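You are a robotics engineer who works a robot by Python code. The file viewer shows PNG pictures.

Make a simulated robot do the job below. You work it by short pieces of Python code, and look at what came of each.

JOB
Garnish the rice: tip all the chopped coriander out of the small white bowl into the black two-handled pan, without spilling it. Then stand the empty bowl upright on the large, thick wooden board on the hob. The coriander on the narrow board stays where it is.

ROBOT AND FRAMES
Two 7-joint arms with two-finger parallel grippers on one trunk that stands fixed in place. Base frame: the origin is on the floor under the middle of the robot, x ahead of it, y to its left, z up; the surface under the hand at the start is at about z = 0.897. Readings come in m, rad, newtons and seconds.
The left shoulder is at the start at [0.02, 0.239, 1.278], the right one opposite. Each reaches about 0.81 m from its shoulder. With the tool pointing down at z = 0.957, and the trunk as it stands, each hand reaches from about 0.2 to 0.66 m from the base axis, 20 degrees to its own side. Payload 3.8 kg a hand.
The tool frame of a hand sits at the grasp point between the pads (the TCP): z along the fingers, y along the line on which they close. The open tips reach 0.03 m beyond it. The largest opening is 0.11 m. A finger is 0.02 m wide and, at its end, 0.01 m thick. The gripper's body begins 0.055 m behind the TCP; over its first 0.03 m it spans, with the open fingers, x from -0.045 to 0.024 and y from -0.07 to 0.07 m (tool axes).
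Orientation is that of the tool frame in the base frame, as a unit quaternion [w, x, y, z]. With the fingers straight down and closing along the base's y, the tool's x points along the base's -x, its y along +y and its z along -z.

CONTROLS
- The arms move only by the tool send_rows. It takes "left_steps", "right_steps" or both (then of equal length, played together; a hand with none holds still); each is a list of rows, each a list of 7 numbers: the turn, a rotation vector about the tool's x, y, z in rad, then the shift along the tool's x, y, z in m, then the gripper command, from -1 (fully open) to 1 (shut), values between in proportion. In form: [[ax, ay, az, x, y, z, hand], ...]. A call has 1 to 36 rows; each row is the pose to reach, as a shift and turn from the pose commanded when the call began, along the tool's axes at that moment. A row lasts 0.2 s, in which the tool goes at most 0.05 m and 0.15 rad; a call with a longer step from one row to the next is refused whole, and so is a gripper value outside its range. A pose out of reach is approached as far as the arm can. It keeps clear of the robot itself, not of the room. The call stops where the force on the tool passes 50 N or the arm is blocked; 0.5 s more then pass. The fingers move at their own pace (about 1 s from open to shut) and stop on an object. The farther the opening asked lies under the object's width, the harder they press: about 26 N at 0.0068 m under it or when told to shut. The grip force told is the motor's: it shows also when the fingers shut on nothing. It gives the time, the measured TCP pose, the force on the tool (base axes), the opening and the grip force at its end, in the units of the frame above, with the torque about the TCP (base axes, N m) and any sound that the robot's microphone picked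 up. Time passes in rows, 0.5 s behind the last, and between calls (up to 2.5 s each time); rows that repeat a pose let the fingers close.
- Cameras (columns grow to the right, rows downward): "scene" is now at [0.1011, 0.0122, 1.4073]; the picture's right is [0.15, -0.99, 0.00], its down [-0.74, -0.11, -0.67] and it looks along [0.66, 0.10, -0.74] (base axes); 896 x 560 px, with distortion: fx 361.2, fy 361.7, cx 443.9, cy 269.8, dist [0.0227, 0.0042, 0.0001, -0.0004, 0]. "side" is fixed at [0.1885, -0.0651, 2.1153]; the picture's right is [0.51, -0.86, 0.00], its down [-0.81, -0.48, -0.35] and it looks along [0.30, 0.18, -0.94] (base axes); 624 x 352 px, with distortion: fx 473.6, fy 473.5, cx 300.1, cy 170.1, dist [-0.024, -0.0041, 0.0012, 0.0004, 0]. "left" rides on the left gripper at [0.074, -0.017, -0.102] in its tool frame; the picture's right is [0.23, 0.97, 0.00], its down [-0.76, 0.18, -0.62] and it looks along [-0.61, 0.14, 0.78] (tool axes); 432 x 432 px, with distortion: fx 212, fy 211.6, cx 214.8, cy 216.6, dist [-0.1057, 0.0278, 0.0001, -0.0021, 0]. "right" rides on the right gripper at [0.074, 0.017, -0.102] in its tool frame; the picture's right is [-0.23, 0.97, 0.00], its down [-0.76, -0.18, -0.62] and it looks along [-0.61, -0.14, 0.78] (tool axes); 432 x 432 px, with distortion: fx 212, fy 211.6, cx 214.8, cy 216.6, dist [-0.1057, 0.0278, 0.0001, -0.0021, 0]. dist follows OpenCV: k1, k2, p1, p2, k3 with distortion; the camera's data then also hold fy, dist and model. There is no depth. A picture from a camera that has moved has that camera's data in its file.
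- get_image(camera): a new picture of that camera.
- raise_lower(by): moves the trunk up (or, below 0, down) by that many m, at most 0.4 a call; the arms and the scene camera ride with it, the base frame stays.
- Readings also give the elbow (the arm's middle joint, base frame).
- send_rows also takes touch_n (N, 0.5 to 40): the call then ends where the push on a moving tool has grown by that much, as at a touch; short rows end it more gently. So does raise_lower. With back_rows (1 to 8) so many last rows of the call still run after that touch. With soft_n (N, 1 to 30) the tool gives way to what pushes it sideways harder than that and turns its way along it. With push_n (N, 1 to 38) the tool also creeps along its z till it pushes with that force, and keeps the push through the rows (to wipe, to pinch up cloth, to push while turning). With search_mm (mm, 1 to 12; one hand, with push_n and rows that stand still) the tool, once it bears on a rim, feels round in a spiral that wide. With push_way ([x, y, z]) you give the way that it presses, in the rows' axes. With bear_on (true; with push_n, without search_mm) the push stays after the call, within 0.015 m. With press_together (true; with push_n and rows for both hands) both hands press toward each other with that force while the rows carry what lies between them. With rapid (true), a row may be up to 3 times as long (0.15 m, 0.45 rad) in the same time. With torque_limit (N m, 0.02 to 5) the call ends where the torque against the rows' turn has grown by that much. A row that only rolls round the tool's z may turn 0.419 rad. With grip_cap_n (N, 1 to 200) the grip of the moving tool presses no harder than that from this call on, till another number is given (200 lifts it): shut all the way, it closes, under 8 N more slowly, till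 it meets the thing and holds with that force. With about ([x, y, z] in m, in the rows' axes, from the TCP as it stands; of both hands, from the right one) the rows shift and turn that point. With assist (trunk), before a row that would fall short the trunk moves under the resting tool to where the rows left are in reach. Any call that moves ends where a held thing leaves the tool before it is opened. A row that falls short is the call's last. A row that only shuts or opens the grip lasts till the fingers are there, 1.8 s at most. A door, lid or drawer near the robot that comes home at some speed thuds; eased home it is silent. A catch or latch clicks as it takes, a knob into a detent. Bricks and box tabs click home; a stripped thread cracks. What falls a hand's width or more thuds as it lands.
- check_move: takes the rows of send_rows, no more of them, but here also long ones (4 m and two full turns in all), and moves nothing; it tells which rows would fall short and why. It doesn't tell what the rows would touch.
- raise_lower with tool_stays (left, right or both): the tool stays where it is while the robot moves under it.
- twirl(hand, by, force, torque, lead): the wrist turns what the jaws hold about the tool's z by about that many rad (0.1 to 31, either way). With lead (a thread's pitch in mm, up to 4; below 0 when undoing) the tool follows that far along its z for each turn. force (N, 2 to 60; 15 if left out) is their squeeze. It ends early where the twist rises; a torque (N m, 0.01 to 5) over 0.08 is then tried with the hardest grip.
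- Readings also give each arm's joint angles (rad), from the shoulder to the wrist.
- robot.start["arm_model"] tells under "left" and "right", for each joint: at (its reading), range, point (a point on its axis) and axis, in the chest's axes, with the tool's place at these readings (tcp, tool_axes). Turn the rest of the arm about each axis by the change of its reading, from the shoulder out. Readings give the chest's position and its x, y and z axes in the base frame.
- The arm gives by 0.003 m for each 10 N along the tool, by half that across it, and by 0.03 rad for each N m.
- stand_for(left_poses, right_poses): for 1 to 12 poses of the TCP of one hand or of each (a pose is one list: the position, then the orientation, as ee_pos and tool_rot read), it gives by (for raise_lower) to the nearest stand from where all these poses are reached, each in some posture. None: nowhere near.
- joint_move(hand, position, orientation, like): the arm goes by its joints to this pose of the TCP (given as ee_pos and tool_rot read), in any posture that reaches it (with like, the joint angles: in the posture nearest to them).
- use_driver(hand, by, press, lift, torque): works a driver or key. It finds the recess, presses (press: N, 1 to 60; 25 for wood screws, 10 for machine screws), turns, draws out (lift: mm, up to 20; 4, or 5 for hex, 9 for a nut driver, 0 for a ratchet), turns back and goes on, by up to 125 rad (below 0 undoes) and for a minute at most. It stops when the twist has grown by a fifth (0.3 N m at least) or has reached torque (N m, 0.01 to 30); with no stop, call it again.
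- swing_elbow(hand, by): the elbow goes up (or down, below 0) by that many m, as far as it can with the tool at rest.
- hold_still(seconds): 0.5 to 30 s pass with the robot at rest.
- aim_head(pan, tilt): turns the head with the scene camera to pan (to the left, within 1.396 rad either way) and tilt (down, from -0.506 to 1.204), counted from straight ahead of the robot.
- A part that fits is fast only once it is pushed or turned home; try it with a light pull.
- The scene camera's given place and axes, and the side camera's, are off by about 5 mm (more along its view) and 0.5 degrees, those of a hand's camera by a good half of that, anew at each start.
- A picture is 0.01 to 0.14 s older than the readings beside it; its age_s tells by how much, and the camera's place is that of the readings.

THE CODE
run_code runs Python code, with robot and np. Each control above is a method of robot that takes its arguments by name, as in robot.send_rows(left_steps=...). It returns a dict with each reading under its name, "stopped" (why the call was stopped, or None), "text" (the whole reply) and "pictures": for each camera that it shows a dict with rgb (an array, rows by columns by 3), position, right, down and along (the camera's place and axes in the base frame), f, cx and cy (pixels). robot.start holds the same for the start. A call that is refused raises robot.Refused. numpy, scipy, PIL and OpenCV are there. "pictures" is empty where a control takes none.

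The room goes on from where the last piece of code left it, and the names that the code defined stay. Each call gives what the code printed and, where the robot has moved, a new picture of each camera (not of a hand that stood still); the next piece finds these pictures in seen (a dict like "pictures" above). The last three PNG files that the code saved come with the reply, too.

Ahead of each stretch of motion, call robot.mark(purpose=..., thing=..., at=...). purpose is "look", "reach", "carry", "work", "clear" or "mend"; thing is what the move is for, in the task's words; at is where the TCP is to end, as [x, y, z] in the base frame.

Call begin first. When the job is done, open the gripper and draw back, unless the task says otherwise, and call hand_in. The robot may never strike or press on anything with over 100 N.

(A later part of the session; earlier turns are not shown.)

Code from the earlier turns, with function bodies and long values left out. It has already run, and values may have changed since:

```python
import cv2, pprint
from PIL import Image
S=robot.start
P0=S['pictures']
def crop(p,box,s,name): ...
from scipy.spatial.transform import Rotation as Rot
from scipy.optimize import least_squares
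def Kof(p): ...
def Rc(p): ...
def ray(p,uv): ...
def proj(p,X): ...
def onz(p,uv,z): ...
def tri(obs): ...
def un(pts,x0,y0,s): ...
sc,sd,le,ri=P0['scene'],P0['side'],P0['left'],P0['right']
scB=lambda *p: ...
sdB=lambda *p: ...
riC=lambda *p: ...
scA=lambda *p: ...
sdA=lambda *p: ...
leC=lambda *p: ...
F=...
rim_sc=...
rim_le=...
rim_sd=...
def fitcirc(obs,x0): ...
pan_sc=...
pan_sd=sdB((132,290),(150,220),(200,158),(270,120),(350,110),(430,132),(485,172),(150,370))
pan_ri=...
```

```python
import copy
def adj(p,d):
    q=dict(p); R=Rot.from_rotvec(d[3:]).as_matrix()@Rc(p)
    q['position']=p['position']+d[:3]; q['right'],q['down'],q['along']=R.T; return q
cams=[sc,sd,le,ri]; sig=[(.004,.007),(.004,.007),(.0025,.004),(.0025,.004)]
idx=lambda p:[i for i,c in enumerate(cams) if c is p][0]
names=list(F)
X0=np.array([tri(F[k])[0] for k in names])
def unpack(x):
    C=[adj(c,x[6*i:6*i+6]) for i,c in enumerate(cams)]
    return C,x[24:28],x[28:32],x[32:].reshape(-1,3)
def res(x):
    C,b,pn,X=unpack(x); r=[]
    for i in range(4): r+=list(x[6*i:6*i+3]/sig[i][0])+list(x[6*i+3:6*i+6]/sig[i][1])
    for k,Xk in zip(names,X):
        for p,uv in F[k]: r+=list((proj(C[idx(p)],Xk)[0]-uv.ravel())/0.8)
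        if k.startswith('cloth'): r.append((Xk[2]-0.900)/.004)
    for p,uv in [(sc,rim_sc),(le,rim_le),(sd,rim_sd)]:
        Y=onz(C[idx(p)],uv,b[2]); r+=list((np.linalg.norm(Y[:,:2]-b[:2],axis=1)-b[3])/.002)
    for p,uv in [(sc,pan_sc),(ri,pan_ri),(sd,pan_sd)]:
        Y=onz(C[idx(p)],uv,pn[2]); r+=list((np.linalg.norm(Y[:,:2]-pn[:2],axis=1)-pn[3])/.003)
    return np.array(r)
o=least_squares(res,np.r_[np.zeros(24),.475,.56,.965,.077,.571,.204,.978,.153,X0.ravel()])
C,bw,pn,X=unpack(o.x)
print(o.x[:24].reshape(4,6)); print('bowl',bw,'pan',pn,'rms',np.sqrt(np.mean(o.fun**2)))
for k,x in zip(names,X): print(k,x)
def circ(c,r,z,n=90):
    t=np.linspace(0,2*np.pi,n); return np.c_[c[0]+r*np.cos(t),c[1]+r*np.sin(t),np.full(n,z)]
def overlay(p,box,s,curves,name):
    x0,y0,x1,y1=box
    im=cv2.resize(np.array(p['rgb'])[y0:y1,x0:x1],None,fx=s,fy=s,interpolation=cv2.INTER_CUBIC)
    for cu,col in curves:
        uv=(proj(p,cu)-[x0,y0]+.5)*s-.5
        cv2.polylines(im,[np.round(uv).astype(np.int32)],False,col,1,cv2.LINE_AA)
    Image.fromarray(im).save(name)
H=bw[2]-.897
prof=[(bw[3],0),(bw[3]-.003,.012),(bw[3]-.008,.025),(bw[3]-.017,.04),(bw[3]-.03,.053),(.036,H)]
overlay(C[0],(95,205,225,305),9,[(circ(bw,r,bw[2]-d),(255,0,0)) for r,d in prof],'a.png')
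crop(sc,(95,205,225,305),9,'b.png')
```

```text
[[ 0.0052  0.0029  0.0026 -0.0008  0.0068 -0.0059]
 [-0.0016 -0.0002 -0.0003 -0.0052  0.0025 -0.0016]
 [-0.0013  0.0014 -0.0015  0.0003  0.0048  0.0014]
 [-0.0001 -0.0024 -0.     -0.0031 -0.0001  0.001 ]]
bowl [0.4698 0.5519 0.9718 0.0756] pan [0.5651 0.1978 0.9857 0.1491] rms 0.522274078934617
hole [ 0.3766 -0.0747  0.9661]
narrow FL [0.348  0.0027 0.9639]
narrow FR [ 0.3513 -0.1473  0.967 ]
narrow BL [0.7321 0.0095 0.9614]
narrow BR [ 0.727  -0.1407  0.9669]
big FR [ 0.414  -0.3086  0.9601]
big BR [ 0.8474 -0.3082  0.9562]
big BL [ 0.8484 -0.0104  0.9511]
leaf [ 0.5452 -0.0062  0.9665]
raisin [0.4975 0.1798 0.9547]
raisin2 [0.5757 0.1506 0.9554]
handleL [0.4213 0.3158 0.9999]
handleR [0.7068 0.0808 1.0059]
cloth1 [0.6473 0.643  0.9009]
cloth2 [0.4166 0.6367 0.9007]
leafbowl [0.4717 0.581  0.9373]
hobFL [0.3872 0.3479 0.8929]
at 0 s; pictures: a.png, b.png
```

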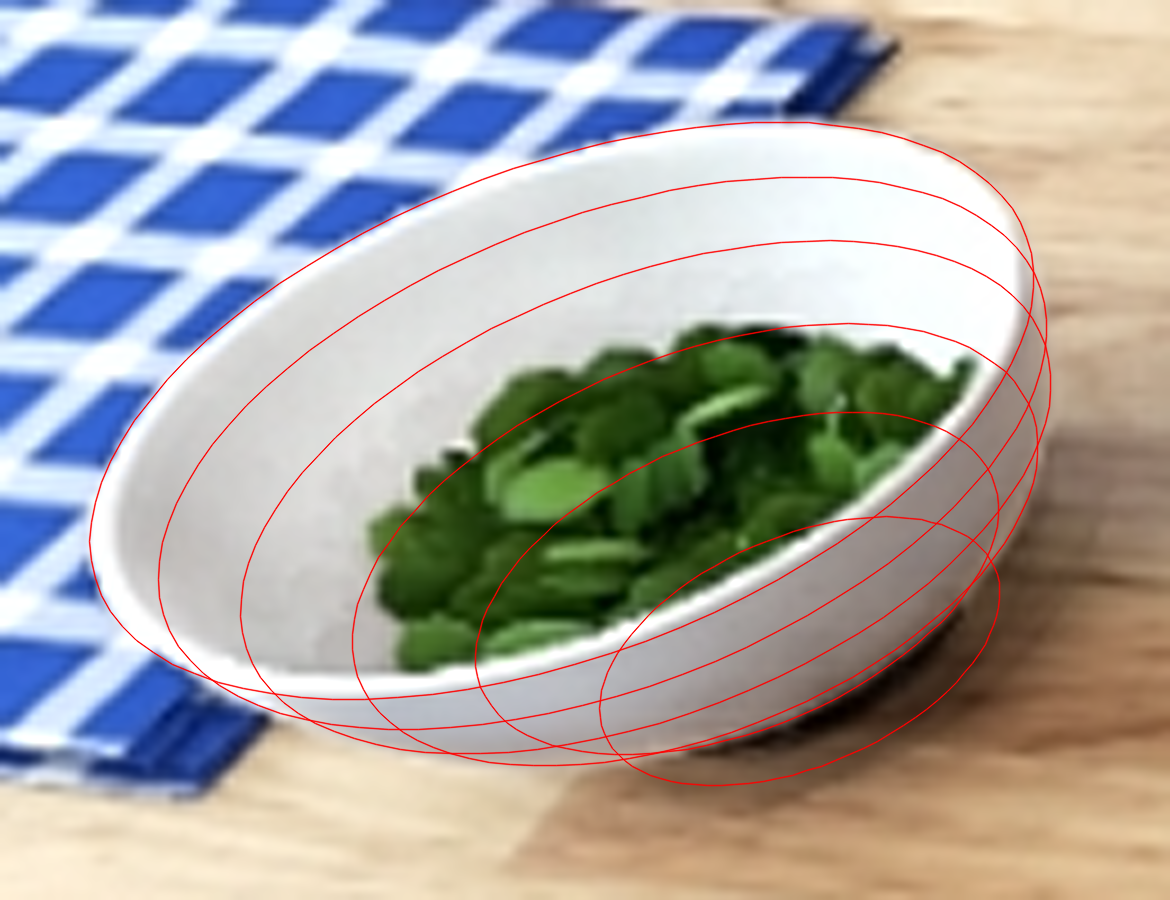

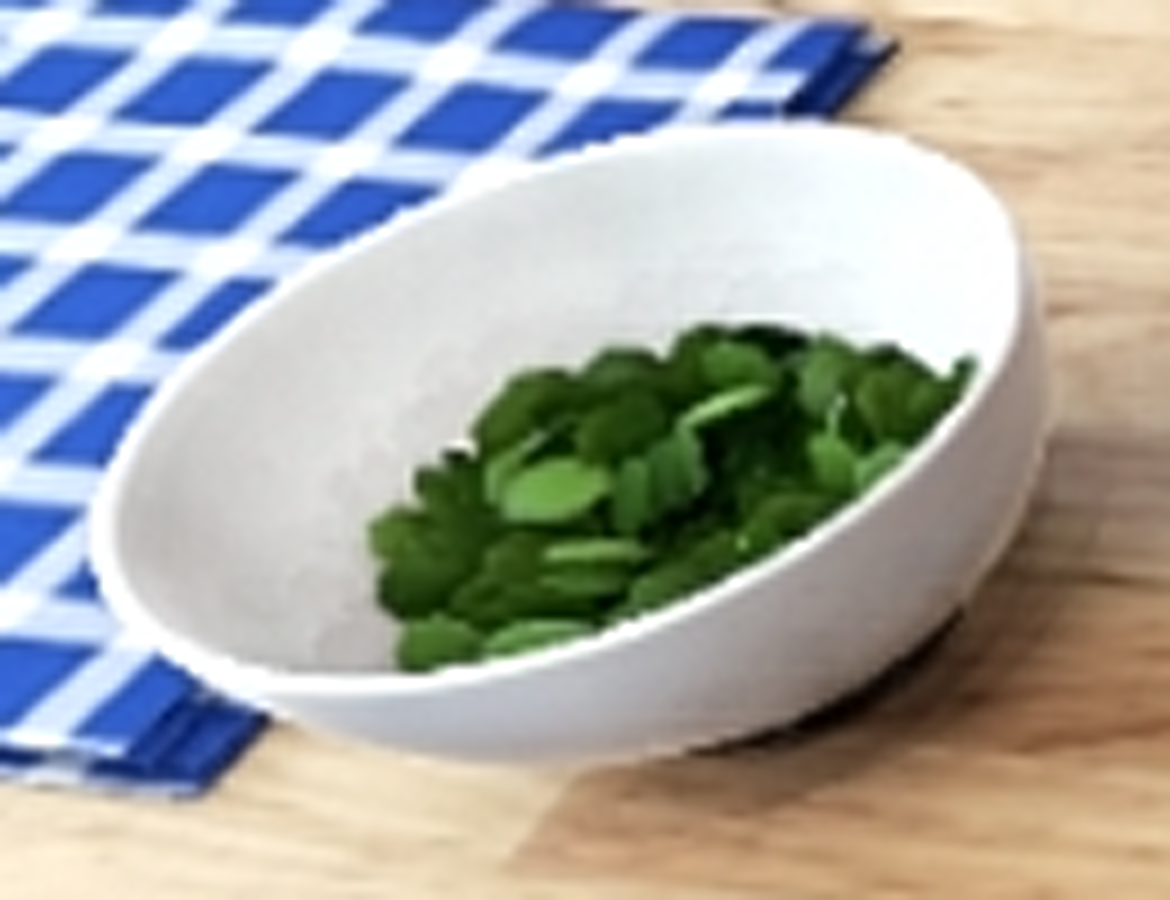

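```python
AM=S['arm_model']; CH=np.array(S['chest position'])
def q2R(q): return Rot.from_quat([q[1],q[2],q[3],q[0]]).as_matrix()
def R2q(R):
    q=Rot.from_matrix(R).as_quat(); return [q[3],q[0],q[1],q[2]]
def fk(h,q,ch=None):
    m=AM[h]; R=np.eye(3); t=np.zeros(3); pts=[]
    for i in range(7):
        a=np.array(m['axis'][i]); a=a/np.linalg.norm(a); p=np.array(m['point'][i])
        pts.append(R@p+t)
        Ri=Rot.from_rotvec(a*(q[i]-m['at'][i])).as_matrix()
        t=t+R@(p-Ri@p); R=R@Ri
    c=CH if ch is None else ch
    return R@np.array(m['tcp'])+t+c, R@np.array(m['tool_axes']).T, np.array(pts)+c
def ik(h,p,R,q0,ch=None,w=.02):
    rg=np.array(AM[h]['range'])
    def r(q):
        P,Q,_=fk(h,q,ch); return np.r_[(P-p)*10,Rot.from_matrix(Q@R.T).as_rotvec()*2,w*(q-q0)]
    o=least_squares(r,np.clip(q0,rg[:,0]+.051,rg[:,1]-.051),bounds=(rg[:,0]+.05,rg[:,1]-.05))
    return o.x,np.linalg.norm(o.fun[:3])/10,np.linalg.norm(o.fun[3:6])/2
print(fk('left',S['left_joint angles']))
rad=np.radians
RZ=lambda a:Rot.from_euler('z',a,degrees=True).as_matrix()
RB=0.0755; HB=0.070
def grip_in_bowl(sgn,alpha=18,beta=0,depth=.028):
    # bowl frame: origin rim centre, grip at +X; sgn=+1: tool y points outward
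    n=np.array([np.cos(rad(alpha)),0,-np.sin(rad(alpha))]); d=np.array([-np.sin(rad(alpha)),0,-np.cos(rad(alpha))])
    y=sgn*n; z=d; x=np.cross(y,z); R=np.c_[x,y,z]@Rot.from_euler('y',beta,degrees=True).as_matrix()
    p=np.array([RB-.002,0,0])+R[:,2]*(depth-.03)
    return p,R
def bowlR(az,lip,tilt):
    # az: azimuth of grip; lip: azimuth (world) towards which the bowl tips
    ax=np.array([-np.sin(rad(lip)),np.cos(rad(lip)),0])
    return Rot.from_rotvec(ax*rad(tilt)).as_matrix()@RZ(az)
def tool_from_bowl(c,Rb,g): return c+Rb@g[0],Rb@g[1]
def pour_pose(az,lip,tilt,lippos,g):
    Rb=bowlR(az,lip,tilt); l=Rb@RZ(lip-az)@np.array([RB,0,0]); return tool_from_bowl(np.array(lippos)-l,Rb,g)
BC=np.array([.471,.554,.968]); PC=np.array([.567,.20]); PL=np.array([.50,-.228,.957+HB])
q0=np.array(S['left_joint angles'])
def evalseq(poses,q=q0,show=True,ch=None):
    out=[]
    for nm,(p,R) in poses:
        q,e,er=ik('left',p,R,q,ch); pts=fk('left',q,ch)[2]
        if show: print(f'{nm:8s}',np.round(q,2),f'e={e:.3f} {er:.3f}','wrist',np.round(pts[5],2),'elb',np.round(pts[3],2),'cam',np.round(p+R@[.074,-.017,-.102],2))
    return q
for nm,sgn,beta,azp,azq,lip,azs in [('right rim, tip left',-1,0,-120,-100,80,-190),('right rim, tip left, flip',1,0,-150,-100,80,-200),('left rim, tip right',1,0,140,110,-70,130),('left rim b, tip right',1,-30,120,90,-90,110),('left rim, tip near-right',1,0,140,90,-120,130)]:
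    g=grip_in_bowl(sgn,beta=beta); print(nm)
    lp=np.r_[PC,1.0]
    evalseq([('pick',tool_from_bowl(BC,RZ(azp),g))]+[(f't{t}',pour_pose(azq,lip,t,lp+[0,0,max(0,.07*(1-t/70))],g)) for t in (0,30,60,90,110,130,90,45,0)]+[('place',tool_from_bowl(PL,RZ(azs),g))])
```

```text
(array([0.2874, 0.4136, 1.3493]), array([[-1.    ,  0.0002,  0.0026],
       [ 0.0002,  1.    , -0.0002],
       [-0.0026, -0.0001, -1.    ]]), array([[0.0206, 0.1702, 1.2783],
       [0.0206, 0.2392, 1.2783],
       [0.0095, 0.3193, 1.3314],
       [0.0108, 0.5026, 1.4663],
       [0.1028, 0.4892, 1.5024],
       [0.2869, 0.4136, 1.5393],
       [0.2871, 0.4136, 1.4843]]))
right rim, tip left
pick     [-0.98  2.22  0.24  1.71  1.46 -0.75  0.22] e=0.000 0.000 wrist [0.4  0.44 1.15] elb [0.2  0.49 1.37] cam [0.35 0.49 1.06]
t0       [-1.1   2.52  1.01  1.89  1.62 -0.99  0.99] e=0.120 0.479 wrist [0.43 0.17 1.29] elb [0.27 0.41 1.39] cam [0.46 0.02 1.16]
t30      [-1.1   2.52  1.01  1.71  2.06 -0.86  0.71] e=0.071 0.267 wrist [0.47 0.2  1.31] elb [0.27 0.41 1.39] cam [0.47 0.09 1.22]
t60      [-1.1   2.52  0.84  1.45  2.81 -0.89  0.06] e=0.034 0.135 wrist [0.52 0.27 1.29] elb [0.27 0.41 1.38] cam [0.49 0.2  1.23]
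t90      [-1.1   2.32  0.9   1.47  2.81 -0.96  0.05] e=0.053 0.456 wrist [0.51 0.35 1.3 ] elb [0.24 0.46 1.37] cam [0.51 0.31 1.2 ]
t110     [-1.1   2.14  0.93  1.53  2.81 -0.94  0.06] e=0.079 0.729 wrist [0.48 0.4  1.29] elb [0.2  0.5  1.35] cam [0.52 0.37 1.15]
t130     [-1.1   1.98  0.92  1.61  2.81 -0.88  0.12] e=0.108 1.023 wrist [0.45 0.45 1.27] elb [0.16 0.53 1.33] cam [0.53 0.41 1.09]
t90      [-1.1   2.32  0.9   1.47  2.81 -0.96  0.05] e=0.053 0.456 wrist [0.51 0.35 1.3 ] elb [0.24 0.46 1.37] cam [0.51 0.31 1.2 ]
t45      [-1.1   2.52  0.95  1.59  2.39 -0.84  0.42] e=0.049 0.184 wrist [0.5  0.23 1.31] elb [0.27 0.41 1.39] cam [0.48 0.14 1.23]
t0       [-1.1   2.52  1.01  1.89  1.62 -0.99  0.99] e=0.120 0.479 wrist [0.43 0.17 1.29] elb [0.27 0.41 1.39] cam [0.46 0.02 1.16]
place    [-1.1   2.52  1.04  2.24  1.26 -0.51 -0.02] e=0.264 0.589 wrist [0.33 0.14 1.27] elb [0.27 0.41 1.39] cam [ 0.39 -0.13  1.12]
right rim, tip left, flip
pick     [-0.87  1.87  0.29  1.78  1.31 -0.77  2.68] e=0.000 0.001 wrist [0.36 0.49 1.15] elb [0.12 0.54 1.32] cam [0.43 0.45 1.07]
t0       [-1.1   2.52  0.75  1.63  2.46 -0.64  2.95] e=0.110 0.918 wrist [0.49 0.25 1.25] elb [0.27 0.41 1.38] cam [0.61 0.02 1.17]
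t30      [-1.1   2.52  0.77  1.58  2.75 -0.68  2.95] e=0.069 0.561 wrist [0.5  0.26 1.26] elb [0.27 0.41 1.38] cam [0.62 0.1  1.21]
t60      [-1.1   2.52  0.81  1.44  2.81 -0.9   2.95] e=0.037 0.268 wrist [0.52 0.28 1.29] elb [0.27 0.41 1.38] cam [0.64 0.19 1.2 ]
t90      [-1.1   2.32  0.88  1.45  2.81 -1.    2.95] e=0.054 0.504 wrist [0.51 0.36 1.3 ] elb [0.24 0.46 1.37] cam [0.66 0.29 1.16]
t110     [-1.1   2.15  0.9   1.5   2.81 -1.01  2.95] e=0.080 0.759 wrist [0.48 0.41 1.29] elb [0.2  0.5  1.35] cam [0.67 0.34 1.12]
t130     [-1.1   2.    0.89  1.55  2.81 -1.    2.95] e=0.111 1.046 wrist [0.45 0.46 1.27] elb [0.17 0.52 1.33] cam [0.67 0.37 1.06]
t90      [-1.1   2.32  0.88  1.45  2.81 -1.    2.95] e=0.054 0.504 wrist [0.51 0.36 1.3 ] elb [0.24 0.46 1.37] cam [0.66 0.29 1.16]
t45      [-1.1   2.52  0.79  1.52  2.81 -0.78  2.95] e=0.051 0.369 wrist [0.51 0.27 1.27] elb [0.27 0.41 1.38] cam [0.63 0.14 1.22]
t0       [-1.1   2.52  0.75  1.63  2.46 -0.64  2.95] e=0.110 0.918 wrist [0.49 0.25 1.25] elb [0.27 0.41 1.38] cam [0.61 0.02 1.17]
place    [-1.1   2.52  1.03  2.23  1.27 -0.49  2.94] e=0.252 0.545 wrist [0.33 0.14 1.27] elb [0.27 0.41 1.39] cam [ 0.39 -0.27  1.13]
left rim, tip right
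pick     [ 0.37  1.23 -0.34  1.2   1.52 -1.32  0.59] e=0.000 0.000 wrist [0.37 0.64 1.15] elb [0.09 0.54 1.18] cam [0.35 0.55 1.07]
t0       [ 0.93  0.82 -0.61  1.46  1.31 -1.73  0.75] e=0.000 0.000 wrist [0.5  0.4  1.25] elb [0.22 0.46 1.16] cam [0.44 0.33 1.17]
t30      [ 1.4   0.71 -1.21  1.37  1.26 -1.96  0.92] e=0.000 0.000 wrist [0.54 0.28 1.3 ] elb [0.28 0.43 1.24] cam [0.47 0.26 1.21]
t60      [ 1.8   0.27 -2.05  1.01  1.58 -1.96  0.95] e=0.000 0.000 wrist [0.59 0.15 1.28] elb [0.33 0.3  1.34] cam [0.5  0.17 1.2 ]
t90      [ 1.76 -0.15 -2.52  0.69  1.67 -1.96  0.77] e=0.014 0.227 wrist [0.59 0.04 1.23] elb [0.34 0.17 1.31] cam [0.53 0.08 1.16]
t110     [ 1.4  -0.35 -2.52  0.11  1.07 -1.96  0.31] e=0.046 0.372 wrist [0.58 0.01 1.15] elb [0.31 0.11 1.2 ] cam [0.55 0.03 1.12]
t130     [ 0.94 -0.35 -0.38  0.47 -1.86 -1.96 -0.22] e=0.069 0.428 wrist [ 0.54 -0.02  1.06] elb [0.28 0.12 1.12] cam [0.56 0.   1.06]
t90      [ 1.47 -0.35  1.69  0.09 -2.81 -1.96  0.35] e=0.025 0.154 wrist [0.61 0.05 1.22] elb [0.33 0.16 1.24] cam [0.53 0.08 1.16]
t45      [ 1.61 -0.07  2.    0.08 -2.46 -1.93  0.3 ] e=0.045 0.198 wrist [0.64 0.22 1.29] elb [0.34 0.24 1.28] cam [0.48 0.22 1.22]
t0       [ 1.54  0.29  2.36  0.08 -2.04 -1.78 -0.03] e=0.065 0.299 wrist [0.61 0.43 1.24] elb [0.32 0.35 1.25] cam [0.44 0.33 1.17]
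place    [ 1.39 -0.35  2.52  0.08 -1.86 -1.42  0.77] e=0.141 0.597 wrist [0.6  0.04 1.15] elb [0.32 0.14 1.2 ] cam [ 0.39 -0.21  1.13]
left rim b, tip right
pick     [-0.09  1.37 -0.15  1.43  1.46 -0.71  0.46] e=0.000 0.000 wrist [0.33 0.61 1.13] elb [0.04 0.55 1.21] cam [0.33 0.56 1.02]
t0       [ 0.79  0.87 -0.53  1.57  1.14 -1.32  0.44] e=0.000 0.000 wrist [0.47 0.4  1.23] elb [0.19 0.48 1.14] cam [0.45 0.35 1.13]
t30      [ 1.02  0.78 -0.78  1.7   0.73 -1.66  0.52] e=0.000 0.000 wrist [0.47 0.29 1.28] elb [0.24 0.45 1.17] cam [0.45 0.3  1.16]
t60      [ 1.24  0.58 -1.16  1.69  0.41 -1.96  0.5 ] e=0.000 0.000 wrist [0.47 0.16 1.26] elb [0.29 0.39 1.2 ] cam [0.45 0.23 1.17]
t90      [ 1.77  0.2  -2.11  1.48  0.83 -1.96  0.83] e=0.000 0.000 wrist [0.47 0.04 1.2 ] elb [0.34 0.28 1.33] cam [0.45 0.14 1.15]
t110     [ 1.79 -0.16 -2.48  1.25  1.01 -1.96  0.79] e=0.000 0.000 wrist [ 0.47 -0.02  1.13] elb [0.33 0.17 1.32] cam [0.45 0.1  1.12]
t130     [ 1.38 -0.35 -2.52  0.59  0.58 -1.96  0.34] e=0.031 0.019 wrist [ 0.5  -0.06  1.05] elb [0.31 0.11 1.2 ] cam [0.45 0.06 1.08]
t90      [ 1.77  0.2  -2.11  1.48  0.83 -1.96  0.83] e=0.000 0.000 wrist [0.47 0.04 1.2 ] elb [0.34 0.28 1.33] cam [0.45 0.14 1.15]
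t45      [ 1.78  0.77 -1.86  1.72  1.   -1.45  0.88] e=0.000 0.000 wrist [0.47 0.23 1.28] elb [0.27 0.44 1.32] cam [0.45 0.27 1.17]
t0       [ 1.52  1.09 -1.66  1.57  1.55 -0.84  0.57] e=0.000 0.000 wrist [0.47 0.4  1.23] elb [0.2  0.51 1.27] cam [0.45 0.35 1.13]
place    [ 1.42 -0.19 -1.7   1.33  0.85 -1.36  2.08] e=0.000 0.000 wrist [ 0.37 -0.14  1.19] elb [0.33 0.15 1.23] cam [ 0.37 -0.2   1.08]
left rim, tip near-right
pick     [ 0.37  1.23 -0.34  1.2   1.52 -1.32  0.59] e=0.000 0.000 wrist [0.37 0.64 1.15] elb [0.09 0.54 1.18] cam [0.35 0.55 1.07]
t0       [ 1.29  0.49 -0.76  0.66  1.2  -1.74  0.05] e=0.000 0.000 wrist [0.6  0.4  1.25] elb [0.31 0.37 1.22] cam [0.53 0.35 1.17]
t30      [ 1.21  0.62 -0.87  1.3   0.89 -1.76  0.39] e=0.000 0.000 wrist [0.55 0.3  1.29] elb [0.29 0.41 1.2 ] cam [0.5  0.3  1.19]
t60      [ 1.22  0.6  -1.11  1.66  0.47 -1.91  0.61] e=0.000 0.000 wrist [0.48 0.18 1.27] elb [0.29 0.4  1.19] cam [0.46 0.23 1.16]
t90      [ 1.8   0.34 -2.13  1.77  0.73 -1.96  1.27] e=0.000 0.000 wrist [0.42 0.08 1.19] elb [0.33 0.32 1.33] cam [0.42 0.16 1.12]
t110     [ 1.92 -0.06 -2.52  1.71  0.99 -1.96  1.55] e=0.005 0.063 wrist [0.39 0.03 1.13] elb [0.33 0.2  1.37] cam [0.4  0.14 1.07]
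t130     [ 1.88 -0.17 -2.52  1.65  0.98 -1.96  1.48] e=0.028 0.391 wrist [ 0.38 -0.01  1.11] elb [0.33 0.17 1.35] cam [0.4  0.12 1.02]
t90      [ 2.01  0.15 -2.44  1.77  1.01 -1.73  1.47] e=0.000 0.000 wrist [0.42 0.08 1.19] elb [0.32 0.27 1.4 ] cam [0.42 0.16 1.12]
t45      [ 1.98  0.62 -2.18  1.51  1.38 -1.24  0.85] e=0.000 0.000 wrist [0.51 0.24 1.29] elb [0.28 0.41 1.37] cam [0.48 0.26 1.18]
t0       [ 1.58  0.58 -1.74  0.66  2.02 -1.46  0.04] e=0.000 0.000 wrist [0.6  0.4  1.25] elb [0.31 0.39 1.28] cam [0.53 0.35 1.17]
place    [ 1.53 -0.17 -1.75  1.22  1.42 -1.13  2.14] e=0.000 0.000 wrist [ 0.41 -0.13  1.21] elb [0.33 0.16 1.26] cam [ 0.39 -0.21  1.13]
at 0 s; pictures: none, as the robot has not moved
```

```python
from scipy.spatial.transform import Slerp
cmd={h:(np.array(S[h+'_ee_pos']),q2R(S[h+'_tool_rot'])) for h in('left','right')}
def mkrows(h,poses,grip,base=None):
    p0,R0=cmd[h] if base is None else base
    gs=np.broadcast_to(grip,(len(poses),))
    return [[*map(float,Rot.from_matrix(R0.T@R).as_rotvec()),*map(float,R0.T@(p-p0)),float(g)] for (p,R),g in zip(poses,gs)]
def grip_in_bowl(sgn,alpha=18,beta=0,depth=.03):
    n=np.array([np.cos(rad(alpha)),0,-np.sin(rad(alpha))]); d=np.array([-np.sin(rad(alpha)),0,-np.cos(rad(alpha))])
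    y=sgn*n; x=np.cross(y,d); R=np.c_[x,y,d]@Rot.from_euler('y',beta,degrees=True).as_matrix()
    mid=np.array([RB-.002,0,0])+d*(depth/2)*np.cos(rad(beta))
    return mid+R[:,2]*(depth/2-.03),R
def seq(beta,azp,azq,lip,azs,lp):
    g=grip_in_bowl(-1,beta=beta)
    pk=tool_from_bowl(BC,RZ(azp),g)
    L=[('pre',(pk[0]-pk[1][:,2]*.08,pk[1])),('pick',pk),('lift',tool_from_bowl(BC+[0,-.02,.11],RZ(azp),g))]
    L+=[(f't{t}',pour_pose(azq,lip,t,lp+[0,0,max(0,.07*(1-t/75))],g)) for t in (30,60,90,110,130,90,45)]
    L+=[('over',tool_from_bowl(PL+[0,.15,.06],RZ((azs+azq)/2-15),g)),('over2',tool_from_bowl(PL+[0,0,.04],RZ(azs),g)),('place',tool_from_bowl(PL,RZ(azs),g))]
    return L
for beta in (0,-15,-25):
  for azp,azq,lip,azs in [(-100,-90,90,-190),(-110,-105,75,-190),(-90,-75,105,-190)]:
    L=seq(beta,azp,azq,lip,azs,np.array([.555,.185,1.0]))
    r=robot.check_move(left_steps=mkrows('left',[x[1] for x in L],-1))
    print(beta,azp,azq,lip,azs,'z',L[1][1][1][:,2]);print(r['text'])
```

```text
0 -100 -90 90 -190 z [ 0.0537  0.3043 -0.9511]
left hand would fall short: row 4, 5, 6, 7, 8, 9, 10, 11, 12, 13 (row 4: joint 1, 2 at its end (1 is at the shoulder); short by 0.168 m and 0.227 rad; another posture of the arm reaches the last pose; with assist the robot looks for a place from which the rows are in reach)
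0 -110 -105 75 -190 z [ 0.1057  0.2904 -0.9511]
left hand would fall short: row 4, 5, 6, 7, 8, 9, 10, 11, 12, 13 (row 4: joint 1, 2 at its end (1 is at the shoulder); short by 0.134 m and 0.175 rad; another posture of the arm reaches the last pose; with assist the robot looks for a place from which the rows are in reach)
0 -90 -75 105 -190 z [-0.      0.309  -0.9511]
left hand would fall short: row 4, 5, 6, 7, 8, 9, 10, 11, 12, 13 (row 4: joint 1, 2 at its end (1 is at the shoulder); short by 0.203 m and 0.279 rad; another posture of the arm reaches the last pose; with assist the robot looks for a place from which the rows are in reach)
-15 -100 -90 90 -190 z [ 0.3067  0.249  -0.9187]
left hand would fall short: row 4, 5, 6, 7, 8, 9, 10, 11, 12, 13 (row 4: joint 1, 2 at its end (1 is at the shoulder); short by 0.111 m and 0.14 rad; another posture of the arm reaches the last pose; with assist the robot looks for a place from which the rows are in reach)
-15 -110 -105 75 -190 z [ 0.3453  0.192  -0.9187]
left hand would fall short: row 4, 5, 6, 7, 8, 9, 10, 11, 12, 13 (row 4: joint 1, 2 at its end (1 is at the shoulder); short by 0.074 m and 0.087 rad; another posture of the arm reaches the last pose; with assist the robot looks for a place from which the rows are in reach)
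-15 -90 -75 105 -190 z [ 0.2588  0.2985 -0.9187]
left hand would fall short: row 4, 5, 6, 7, 8, 9, 10, 11, 12, 13 (row 4: joint 1, 2 at its end (1 is at the shoulder); short by 0.149 m and 0.209 rad; another posture of the arm reaches the last pose; with assist the robot looks for a place from which the rows are in reach)
-25 -100 -90 90 -190 z [ 0.4648  0.2024 -0.8619]
left hand would fall short: row 4, 5, 6, 7, 8, 9, 10, 11, 12, 13 (row 4: joint 1, 2 at its end (1 is at the shoulder); short by 0.089 m and 0.122 rad; another posture of the arm reaches the last pose; with assist the robot looks for a place from which the rows are in reach)
-25 -110 -105 75 -190 z [ 0.4929  0.1186 -0.8619]
left hand would fall short: row 4, 11, 12, 13 (row 4: the arm would meet the other arm; short by 0.01 m and 0.017 rad; another posture of the arm reaches the last pose; with assist the robot looks for a place from which the rows are in reach)
-25 -90 -75 105 -190 z [ 0.4226  0.2801 -0.8619]
left hand would fall short: row 4, 5, 8, 9, 10, 11, 12, 13 (row 4: joint 1, 2 at its end (1 is at the shoulder); short by 0.128 m and 0.192 rad; another posture of the arm reaches the last pose; with assist the robot looks for a place from which the rows are in reach)
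at 0 s; pictures: scene, side
```

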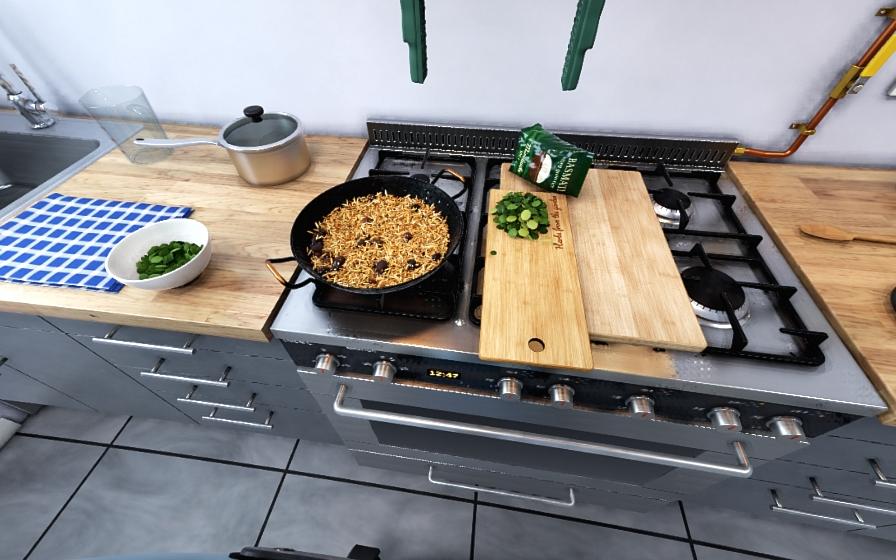

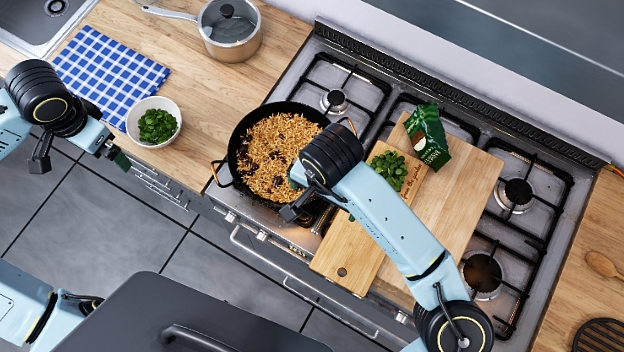

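```python
rgL=np.array(AM['left']['range'])
def ik2(h,p,R,q0,qn,ch=None,w=.01,wn=.02):
    rg=np.array(AM[h]['range']); mid=rg.mean(1); hf=(rg[:,1]-rg[:,0])/2
    def r(q):
        P,Q,_=fk(h,q,ch); return np.r_[(P-p)*30,Rot.from_matrix(Q@R.T).as_rotvec()*6,w*(q-q0),wn*(q-qn),.1*((q-mid)/hf)**5]
    o=least_squares(r,np.clip(q0,rg[:,0]+.021,rg[:,1]-.021),bounds=(rg[:,0]+.02,rg[:,1]-.02))
    return o.x,np.linalg.norm(o.fun[:3])/30,np.linalg.norm(o.fun[3:6])/6
qn=np.array([.6,.7,-.5,1.5,1.,-1.,0.])
def evalseq(poses,q,ch=None):
    Q=[]
    for nm,(p,R) in poses:
        q,e,er=ik2('left',p,R,q,qn,ch); pts=fk('left',q,ch)[2]; Q.append(q)
        print(f'{nm:6s}',np.round(q,2),f'e={e:.3f} {er:.3f}','m %.2f'%np.min(np.minimum(q-rgL[:,0],rgL[:,1]-q)),'wr',np.round(pts[5],2),'elb',np.round(pts[3],2))
    return Q
for beta,azp,azq,lip,azs in [(0,-130,-115,65,-200),(-20,-115,-105,75,-190),(-20,-115,-90,90,-190)]:
    print(beta,azp,azq,lip,azs)
    evalseq(seq(beta,azp,azq,lip,azs,np.array([.555,.185,1.0])),qn)
```

```text
0 -130 -115 65 -200
pre    [ 0.85  1.38 -0.94  1.92  1.12 -1.49 -0.18] e=0.000 0.000 m 0.52 wr [0.37 0.43 1.22] elb [0.1  0.55 1.24]
pick   [ 0.68  1.29 -0.9   1.75  1.   -1.33 -0.23] e=0.000 0.000 m 0.67 wr [0.39 0.45 1.15] elb [0.11 0.54 1.2 ]
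lift   [ 1.12  1.36 -1.11  1.88  1.18 -1.55 -0.2 ] e=0.000 0.000 m 0.46 wr [0.39 0.43 1.26] elb [0.11 0.55 1.25]
t30    [ 1.6   0.4  -1.53  1.39  1.76 -1.51  0.55] e=0.000 0.000 m 0.50 wr [0.52 0.1  1.3 ] elb [0.33 0.34 1.29]
t60    [ 1.42  0.5  -1.25  1.12  2.07 -1.59  0.21] e=0.000 0.000 m 0.41 wr [0.58 0.23 1.28] elb [0.31 0.37 1.24]
t90    [ 1.4   0.31 -1.19  0.3   2.41 -1.99 -0.22] e=0.001 0.007 m 0.02 wr [0.63 0.35 1.21] elb [0.33 0.31 1.24]
t110   [ 1.31  0.4  -1.31  0.29  2.84 -1.99 -0.2 ] e=0.029 0.138 m 0.02 wr [0.61 0.4  1.15] elb [0.32 0.34 1.21]
t130   [ 1.12  0.42 -0.9   0.29  2.84 -1.99 -0.05] e=0.056 0.261 m 0.02 wr [0.58 0.43 1.07] elb [0.3  0.35 1.16]
t90    [ 1.4   0.31 -1.19  0.3   2.41 -1.99 -0.22] e=0.001 0.007 m 0.02 wr [0.63 0.35 1.21] elb [0.33 0.31 1.24]
t45    [ 1.51  0.47 -1.39  1.29  1.92 -1.52  0.39] e=0.000 0.000 m 0.48 wr [0.55 0.17 1.3 ] elb [0.32 0.36 1.27]
over   [ 1.66 -0.03 -1.7   1.56  1.35 -1.49  0.17] e=0.000 0.000 m 0.37 wr [ 0.37 -0.1   1.27] elb [0.34 0.2  1.3 ]
over2  [ 1.49 -0.32 -1.57  1.15  1.2  -1.42 -0.43] e=0.000 0.000 m 0.08 wr [ 0.38 -0.18  1.25] elb [0.32 0.11 1.25]
place  [ 1.37 -0.32 -1.57  1.13  1.09 -1.41 -0.44] e=0.000 0.000 m 0.08 wr [ 0.38 -0.18  1.21] elb [0.31 0.11 1.22]
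-20 -115 -105 75 -190
pre    [-0.19  1.32  0.14  2.04  1.02 -1.28 -0.04] e=0.000 0.000 m 0.47 wr [0.32 0.46 1.21] elb [0.04 0.55 1.2 ]
pick   [ 0.22  1.29 -0.44  1.82  0.94 -1.08 -0.03] e=0.000 0.000 m 0.69 wr [0.35 0.47 1.14] elb [0.07 0.55 1.19]
lift   [ 0.55  1.43 -0.56  1.97  1.13 -1.27  0.02] e=0.000 0.000 m 0.55 wr [0.35 0.45 1.25] elb [0.07 0.56 1.24]
t30    [ 1.38  0.49 -1.27  1.67  1.28 -1.41  0.91] e=0.000 0.000 m 0.60 wr [0.46 0.11 1.29] elb [0.31 0.37 1.23]
t60    [ 1.09  0.63 -0.84  1.58  1.6  -1.3   0.63] e=0.000 0.000 m 0.71 wr [0.5  0.25 1.28] elb [0.27 0.41 1.17]
t90    [ 0.86  0.58 -0.44  1.29  1.94 -1.4   0.34] e=0.000 0.000 m 0.60 wr [0.53 0.37 1.2 ] elb [0.25 0.4  1.12]
t110   [ 0.82  0.48 -0.24  0.97  2.11 -1.57  0.2 ] e=0.000 0.000 m 0.44 wr [0.55 0.42 1.13] elb [0.25 0.38 1.1 ]
t130   [ 0.98  0.38 -0.1   0.36  2.19 -1.84  0.02] e=0.000 0.001 m 0.17 wr [0.55 0.46 1.05] elb [0.29 0.36 1.13]
t90    [ 0.85  0.57 -0.43  1.29  1.93 -1.41  0.34] e=0.000 0.000 m 0.60 wr [0.53 0.37 1.2 ] elb [0.25 0.4  1.12]
t45    [ 1.23  0.57 -1.04  1.65  1.41 -1.35  0.78] e=0.000 0.000 m 0.65 wr [0.48 0.18 1.29] elb [0.29 0.39 1.2 ]
over   [ 1.46  0.12 -1.53  1.75  1.06 -1.39  0.33] e=0.000 0.000 m 0.52 wr [ 0.36 -0.05  1.26] elb [0.34 0.25 1.25]
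over2  [ 1.39 -0.17 -1.49  1.33  1.16 -1.22 -0.29] e=0.000 0.000 m 0.24 wr [ 0.39 -0.14  1.24] elb [0.33 0.16 1.22]
place  [ 1.29 -0.17 -1.49  1.3   1.07 -1.19 -0.32] e=0.000 0.000 m 0.23 wr [ 0.39 -0.14  1.2 ] elb [0.32 0.16 1.19]
-20 -115 -90 90 -190
pre    [-0.19  1.32  0.14  2.04  1.02 -1.28 -0.04] e=0.000 0.000 m 0.47 wr [0.32 0.46 1.21] elb [0.04 0.55 1.2 ]
pick   [ 0.22  1.29 -0.44  1.82  0.94 -1.08 -0.03] e=0.000 0.000 m 0.69 wr [0.35 0.47 1.14] elb [0.07 0.55 1.19]
lift   [ 0.55  1.43 -0.56  1.97  1.13 -1.27  0.02] e=0.000 0.000 m 0.55 wr [0.35 0.45 1.25] elb [0.07 0.56 1.24]
t30    [ 1.41  0.41 -1.3   1.54  1.2  -1.43  1.13] e=0.000 0.000 m 0.58 wr [0.48 0.09 1.29] elb [0.33 0.34 1.24]
t60    [ 1.05  0.6  -0.8   1.65  1.36 -1.25  0.93] e=0.000 0.000 m 0.76 wr [0.48 0.23 1.28] elb [0.27 0.4  1.16]
t90    [ 0.69  0.59 -0.31  1.55  1.72 -1.19  0.59] e=0.000 0.000 m 0.82 wr [0.48 0.35 1.2 ] elb [0.22 0.41 1.09]
t110   [ 0.56  0.45 -0.01  1.38  1.92 -1.31  0.4 ] e=0.000 0.000 m 0.70 wr [0.48 0.41 1.13] elb [0.2  0.38 1.05]
t130   [ 0.55  0.32  0.21  1.11  2.08 -1.47  0.26] e=0.000 0.000 m 0.53 wr [0.48 0.45 1.05] elb [0.2  0.35 1.03]
t90    [ 0.68  0.57 -0.29  1.55  1.7  -1.21  0.59] e=0.000 0.000 m 0.80 wr [0.48 0.35 1.2 ] elb [0.22 0.41 1.08]
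t45    [ 1.23  0.51 -1.03  1.62  1.23 -1.36  1.05] e=0.000 0.000 m 0.65 wr [0.48 0.16 1.29] elb [0.3  0.38 1.19]
over   [ 1.5   0.06 -1.57  1.7   1.06 -1.42  0.48] e=0.000 0.000 m 0.46 wr [ 0.35 -0.07  1.26] elb [0.34 0.23 1.26]
over2  [ 1.39 -0.17 -1.49  1.33  1.16 -1.21 -0.29] e=0.000 0.000 m 0.24 wr [ 0.39 -0.14  1.24] elb [0.33 0.16 1.22]
place  [ 1.29 -0.17 -1.49  1.3   1.07 -1.19 -0.32] e=0.000 0.000 m 0.23 wr [ 0.39 -0.14  1.2 ] elb [0.32 0.16 1.19]
at 0 s; pictures: none, as the robot has not moved
```

```python
def smooth(n):
    t=np.arange(1,n+1)/n; return t*t*(3-2*t)
def line(a,b,n,s=None):
    s=smooth(n) if s is None else s
    sl=Slerp([0,1],Rot.from_matrix([a[1],b[1]]))
    return [(a[0]+(b[0]-a[0])*u,sl(u).as_matrix()) for u in s]
def meas(r,h='left'): return np.array(r[h+'_ee_pos']),q2R(r[h+'_tool_rot'])
def go(h,poses,grip,**kw):
    global last
    r=getattr(robot,'send_rows')(**{h+'_steps':mkrows(h,poses,grip)},**kw); last=r
    cmd[h]=poses[-1] if not r['stopped'] else meas(r,h)
    print(r['text']); print('err',meas(r,h)[0]-poses[-1][0],Rot.from_matrix(meas(r,h)[1]@poses[-1][1].T).as_rotvec())
    return r
tgt=(np.array([.38,-.40,1.318]),cmd['right'][1])
path=line(cmd['right'],tgt,14)
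c=robot.check_move(right_steps=mkrows('right',path,-1)); print(c['text'])
if 'short' not in c['text']:
    robot.mark(purpose='clear',thing='right hand, out of the way of the bowl to the large board',at=tgt[0].tolist())
    r=go('right',path,-1)
```

```text
every row is in reach
time_s: 3.2
left_ee_pos: [0.287, 0.4133, 1.3491]
left_tool_rot: [0.0, 0.0, 1.0, 0.0]
left_contact_force: [0.2, 0.3, -1.3]
left_ft_torque: [-0.04, -0.01, -0.01]
left_grip_width: 0.1101
left_finger_force: 0.2
left_joint angles: [0.206, 2.164, 0.213, 1.892, 2.274, -1.749, 0.391]
left_elbow: [0.0124, 0.5028, 1.4679]
right_ee_pos: [0.3813, -0.401, 1.3186]
right_tool_rot: [0.0, -0.001, 1.0, 0.001]
right_contact_force: [0.4, -0.4, -0.6]
right_ft_torque: [0.01, 0.01, 0.02]
right_grip_width: 0.1099
right_finger_force: 0.0
right_joint angles: [2.225, 1.162, -1.689, 1.686, -1.239, 2.014, -2.559]
right_elbow: [0.1463, -0.5228, 1.3719]
right joints allow a turn about the tool's z of: [5.585, -0.349]
trunk travel left (down, up): [-0.375, 0.195]
chest position: [-0.0003, 0.0001, 1.2789]
chest axes: [[1.0, 0.0, 0.0], [0.0, 1.0, 0.0001], [0.0, -0.0001, 1.0]]
head pan, tilt: [0.15, 0.841]
err [ 0.0013 -0.001   0.0006] [0.002 0.    0.   ]
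at 3 s; pictures: scene, right, side
```

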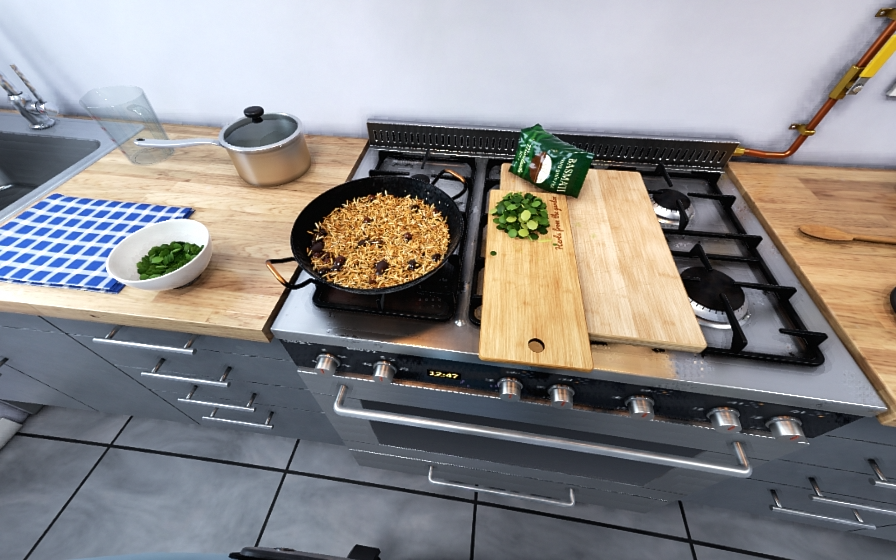

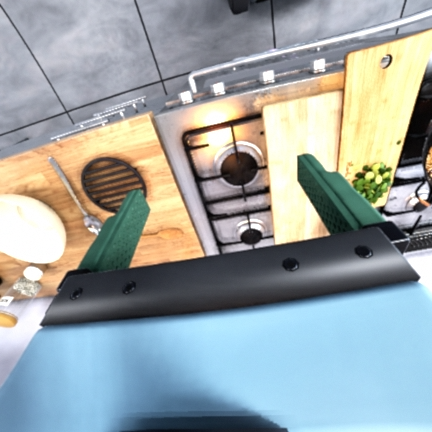

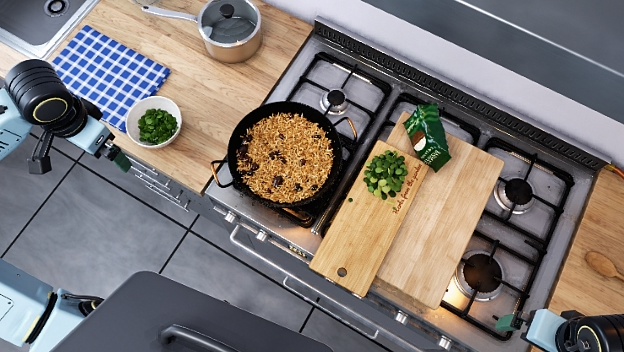

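```python
P1=dict(seen)
crop(P1['right'],(230,20,432,260),5,'a.png')
crop(P1['side'],(290,90,520,320),4.5,'b.png')
print('leaf at right wall',tri([(C[2],leC(268,388)),(C[1],sdA(618,466)),(C[0],scA(610,430))]))
print('leaf near',tri([(C[2],leC(345,272)),(C[1],sdA(488,575))]))
BC=np.array([.471,.553,.969])
g=grip_in_bowl(-1,beta=-20); AZP=-115
pk=tool_from_bowl(BC,RZ(AZP),g); pre=(pk[0]-pk[1][:,2]*.11,pk[1]); print(pk,pre[0])
qpre,e,er=ik2('left',*pre,np.array([.4,1.3,-.5,1.9,1,-1.2,0]),np.array([.5,1.15,-.6,1.9,1,-1.2,0]),w=.0,wn=.06); print(qpre,e,er,fk('left',qpre)[2][3])
qa=np.array(last['left_joint angles'])
for u in np.linspace(0,1,9):
    p,R,pts=fk('left',qa+(qpre-qa)*u); print(p,R[:,2],pts[3])
```

```text
leaf at right wall (array([0.4846, 0.492 , 0.9624]), [array([-1.6,  2.7]), array([-1.4,  0.2]), array([-0.3,  3.4])])
leaf near (array([0.4374, 0.516 , 0.9337]), [array([0.3, 0.6]), array([0.1, 0.7])])
(array([0.4353, 0.4886, 0.969 ]), array([[-0.807 ,  0.4019,  0.4327],
       [ 0.4929,  0.8619,  0.1186],
       [-0.3253,  0.309 , -0.8937]])) [0.3877 0.4755 1.0673]
[-0.1773  1.1997  0.2923  2.1074  1.0124 -1.4706 -0.1043] 6.007370882629801e-05 0.00017763982238543118 [0.0292 0.5427 1.1661]
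[0.2876 0.4138 1.3481] [ 0.0024 -0.0005 -1.    ] [0.0109 0.503  1.4657]
[0.3087 0.4324 1.3115] [ 0.0428  0.0204 -0.9989] [0.025  0.5232 1.4336]
[0.3279 0.4471 1.2741] [ 0.09    0.0368 -0.9953] [0.0362 0.5394 1.3984]
[0.345  0.4582 1.2365] [ 0.1428  0.0493 -0.9885] [0.0442 0.5513 1.3609]
[0.3597 0.466  1.1994] [ 0.1996  0.0596 -0.9781] [0.0486 0.5588 1.3218]
[0.3715 0.4711 1.1635] [ 0.2588  0.0693 -0.9634] [0.0493 0.5616 1.282 ]
[0.3802 0.4739 1.1292] [ 0.3187  0.0808 -0.9444] [0.0462 0.5599 1.2422]
[0.3857 0.4752 1.0971] [ 0.3773  0.0965 -0.921 ] [0.0395 0.5536 1.2033]
[0.3877 0.4755 1.0673] [ 0.4325  0.1187 -0.8938] [0.0292 0.5427 1.1661]
at 3 s; pictures: a.png, b.png
```

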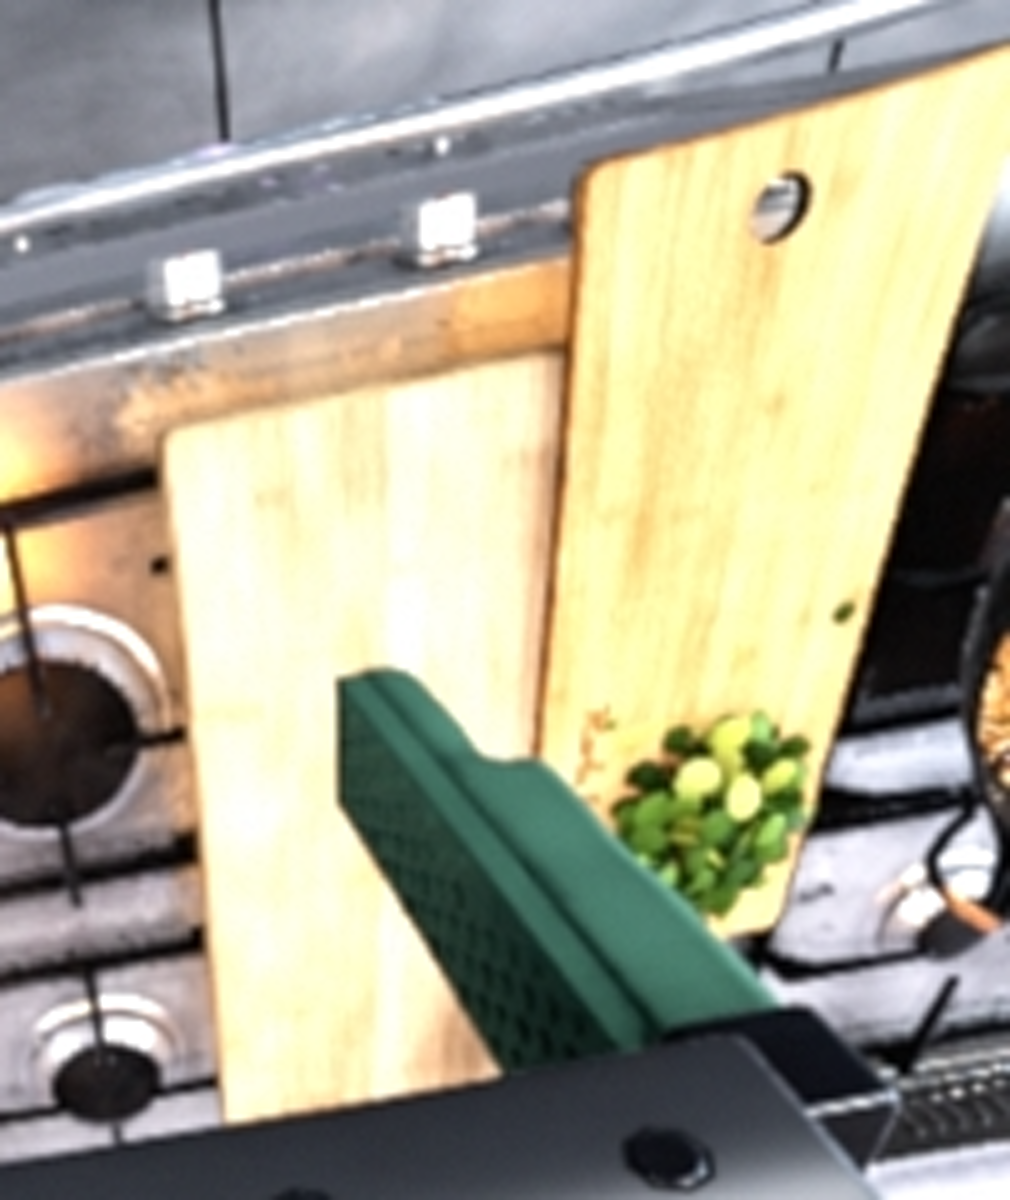

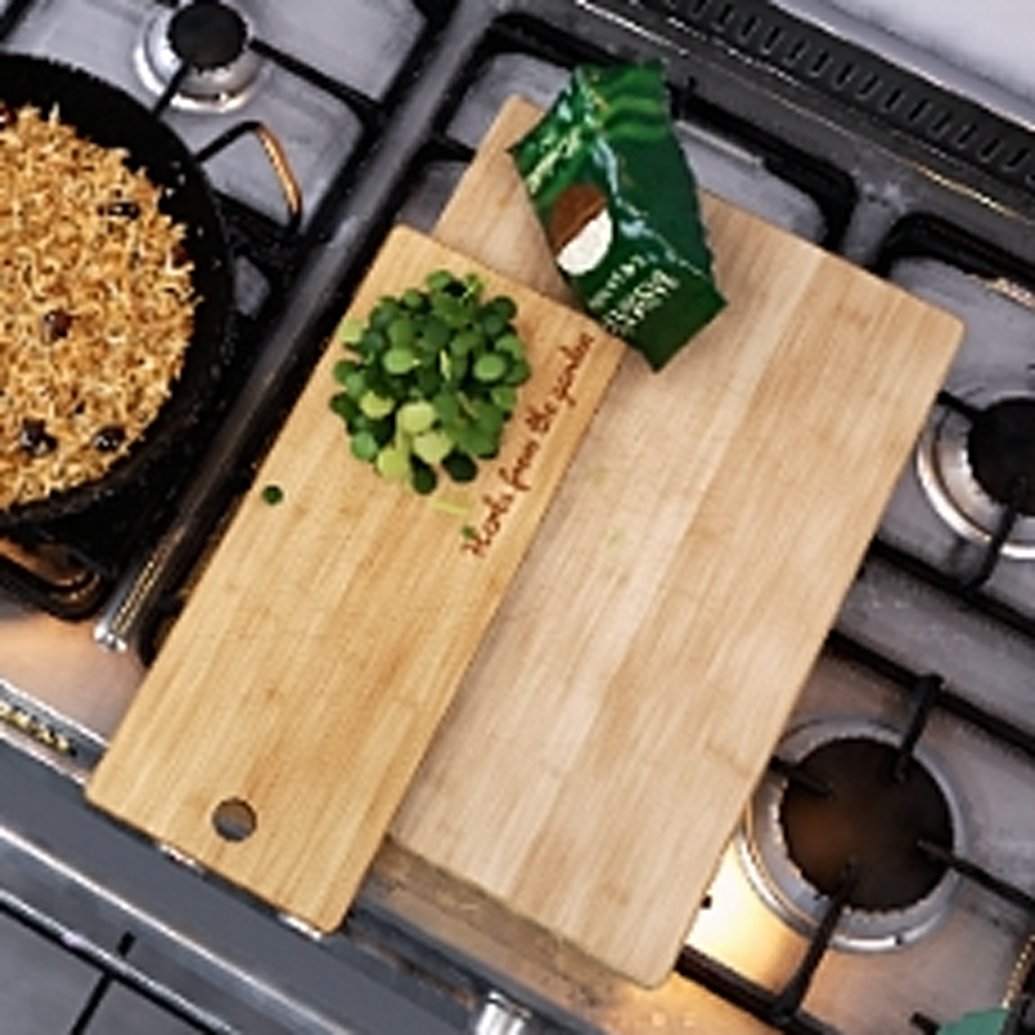

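```python
robot.mark(purpose='reach',thing='small white bowl',at=pk[0].tolist())
r=robot.joint_move(hand='left',position=pre[0].tolist(),orientation=[float(x) for x in R2q(pre[1])],like=qpre.tolist()); last=r
print(r['text']); cmd['left']=pre
print(meas(r)[0]-pre[0],Rot.from_matrix(meas(r)[1]@pre[1].T).as_rotvec())
```

```text
time_s: 5.6
left_ee_pos: [0.3876, 0.4754, 1.0668]
left_tool_rot: [0.204, 0.236, 0.944, 0.112]
left_contact_force: [-0.2, 0.4, 0.6]
left_ft_torque: [-0.02, -0.01, -0.02]
left_grip_width: 0.1101
left_finger_force: 0.1
left_joint angles: [-0.185, 1.196, 0.298, 2.107, 1.011, -1.464, -0.108]
left_elbow: [0.029, 0.5414, 1.165]
right_ee_pos: [0.3823, -0.4, 1.3176]
right_tool_rot: [0.0, -0.001, 1.0, 0.001]
right_contact_force: [0.3, 0.0, 0.0]
right_ft_torque: [-0.03, 0.03, 0.03]
right_grip_width: 0.1099
right_finger_force: 0.0
right_joint angles: [2.248, 1.161, -1.721, 1.688, -1.232, 2.004, -2.56]
right_elbow: [0.1426, -0.5216, 1.3735]
trunk travel left (down, up): [-0.375, 0.195]
chest position: [-0.0005, 0.0003, 1.2792]
chest axes: [[1.0, 0.0, 0.0001], [0.0, 1.0, -0.0001], [-0.0001, 0.0001, 1.0]]
head pan, tilt: [0.15, 0.841]
[-0.0001 -0.0001 -0.0005] [-0.0044 -0.0056  0.0009]
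at 6 s; pictures: scene, left, side
```

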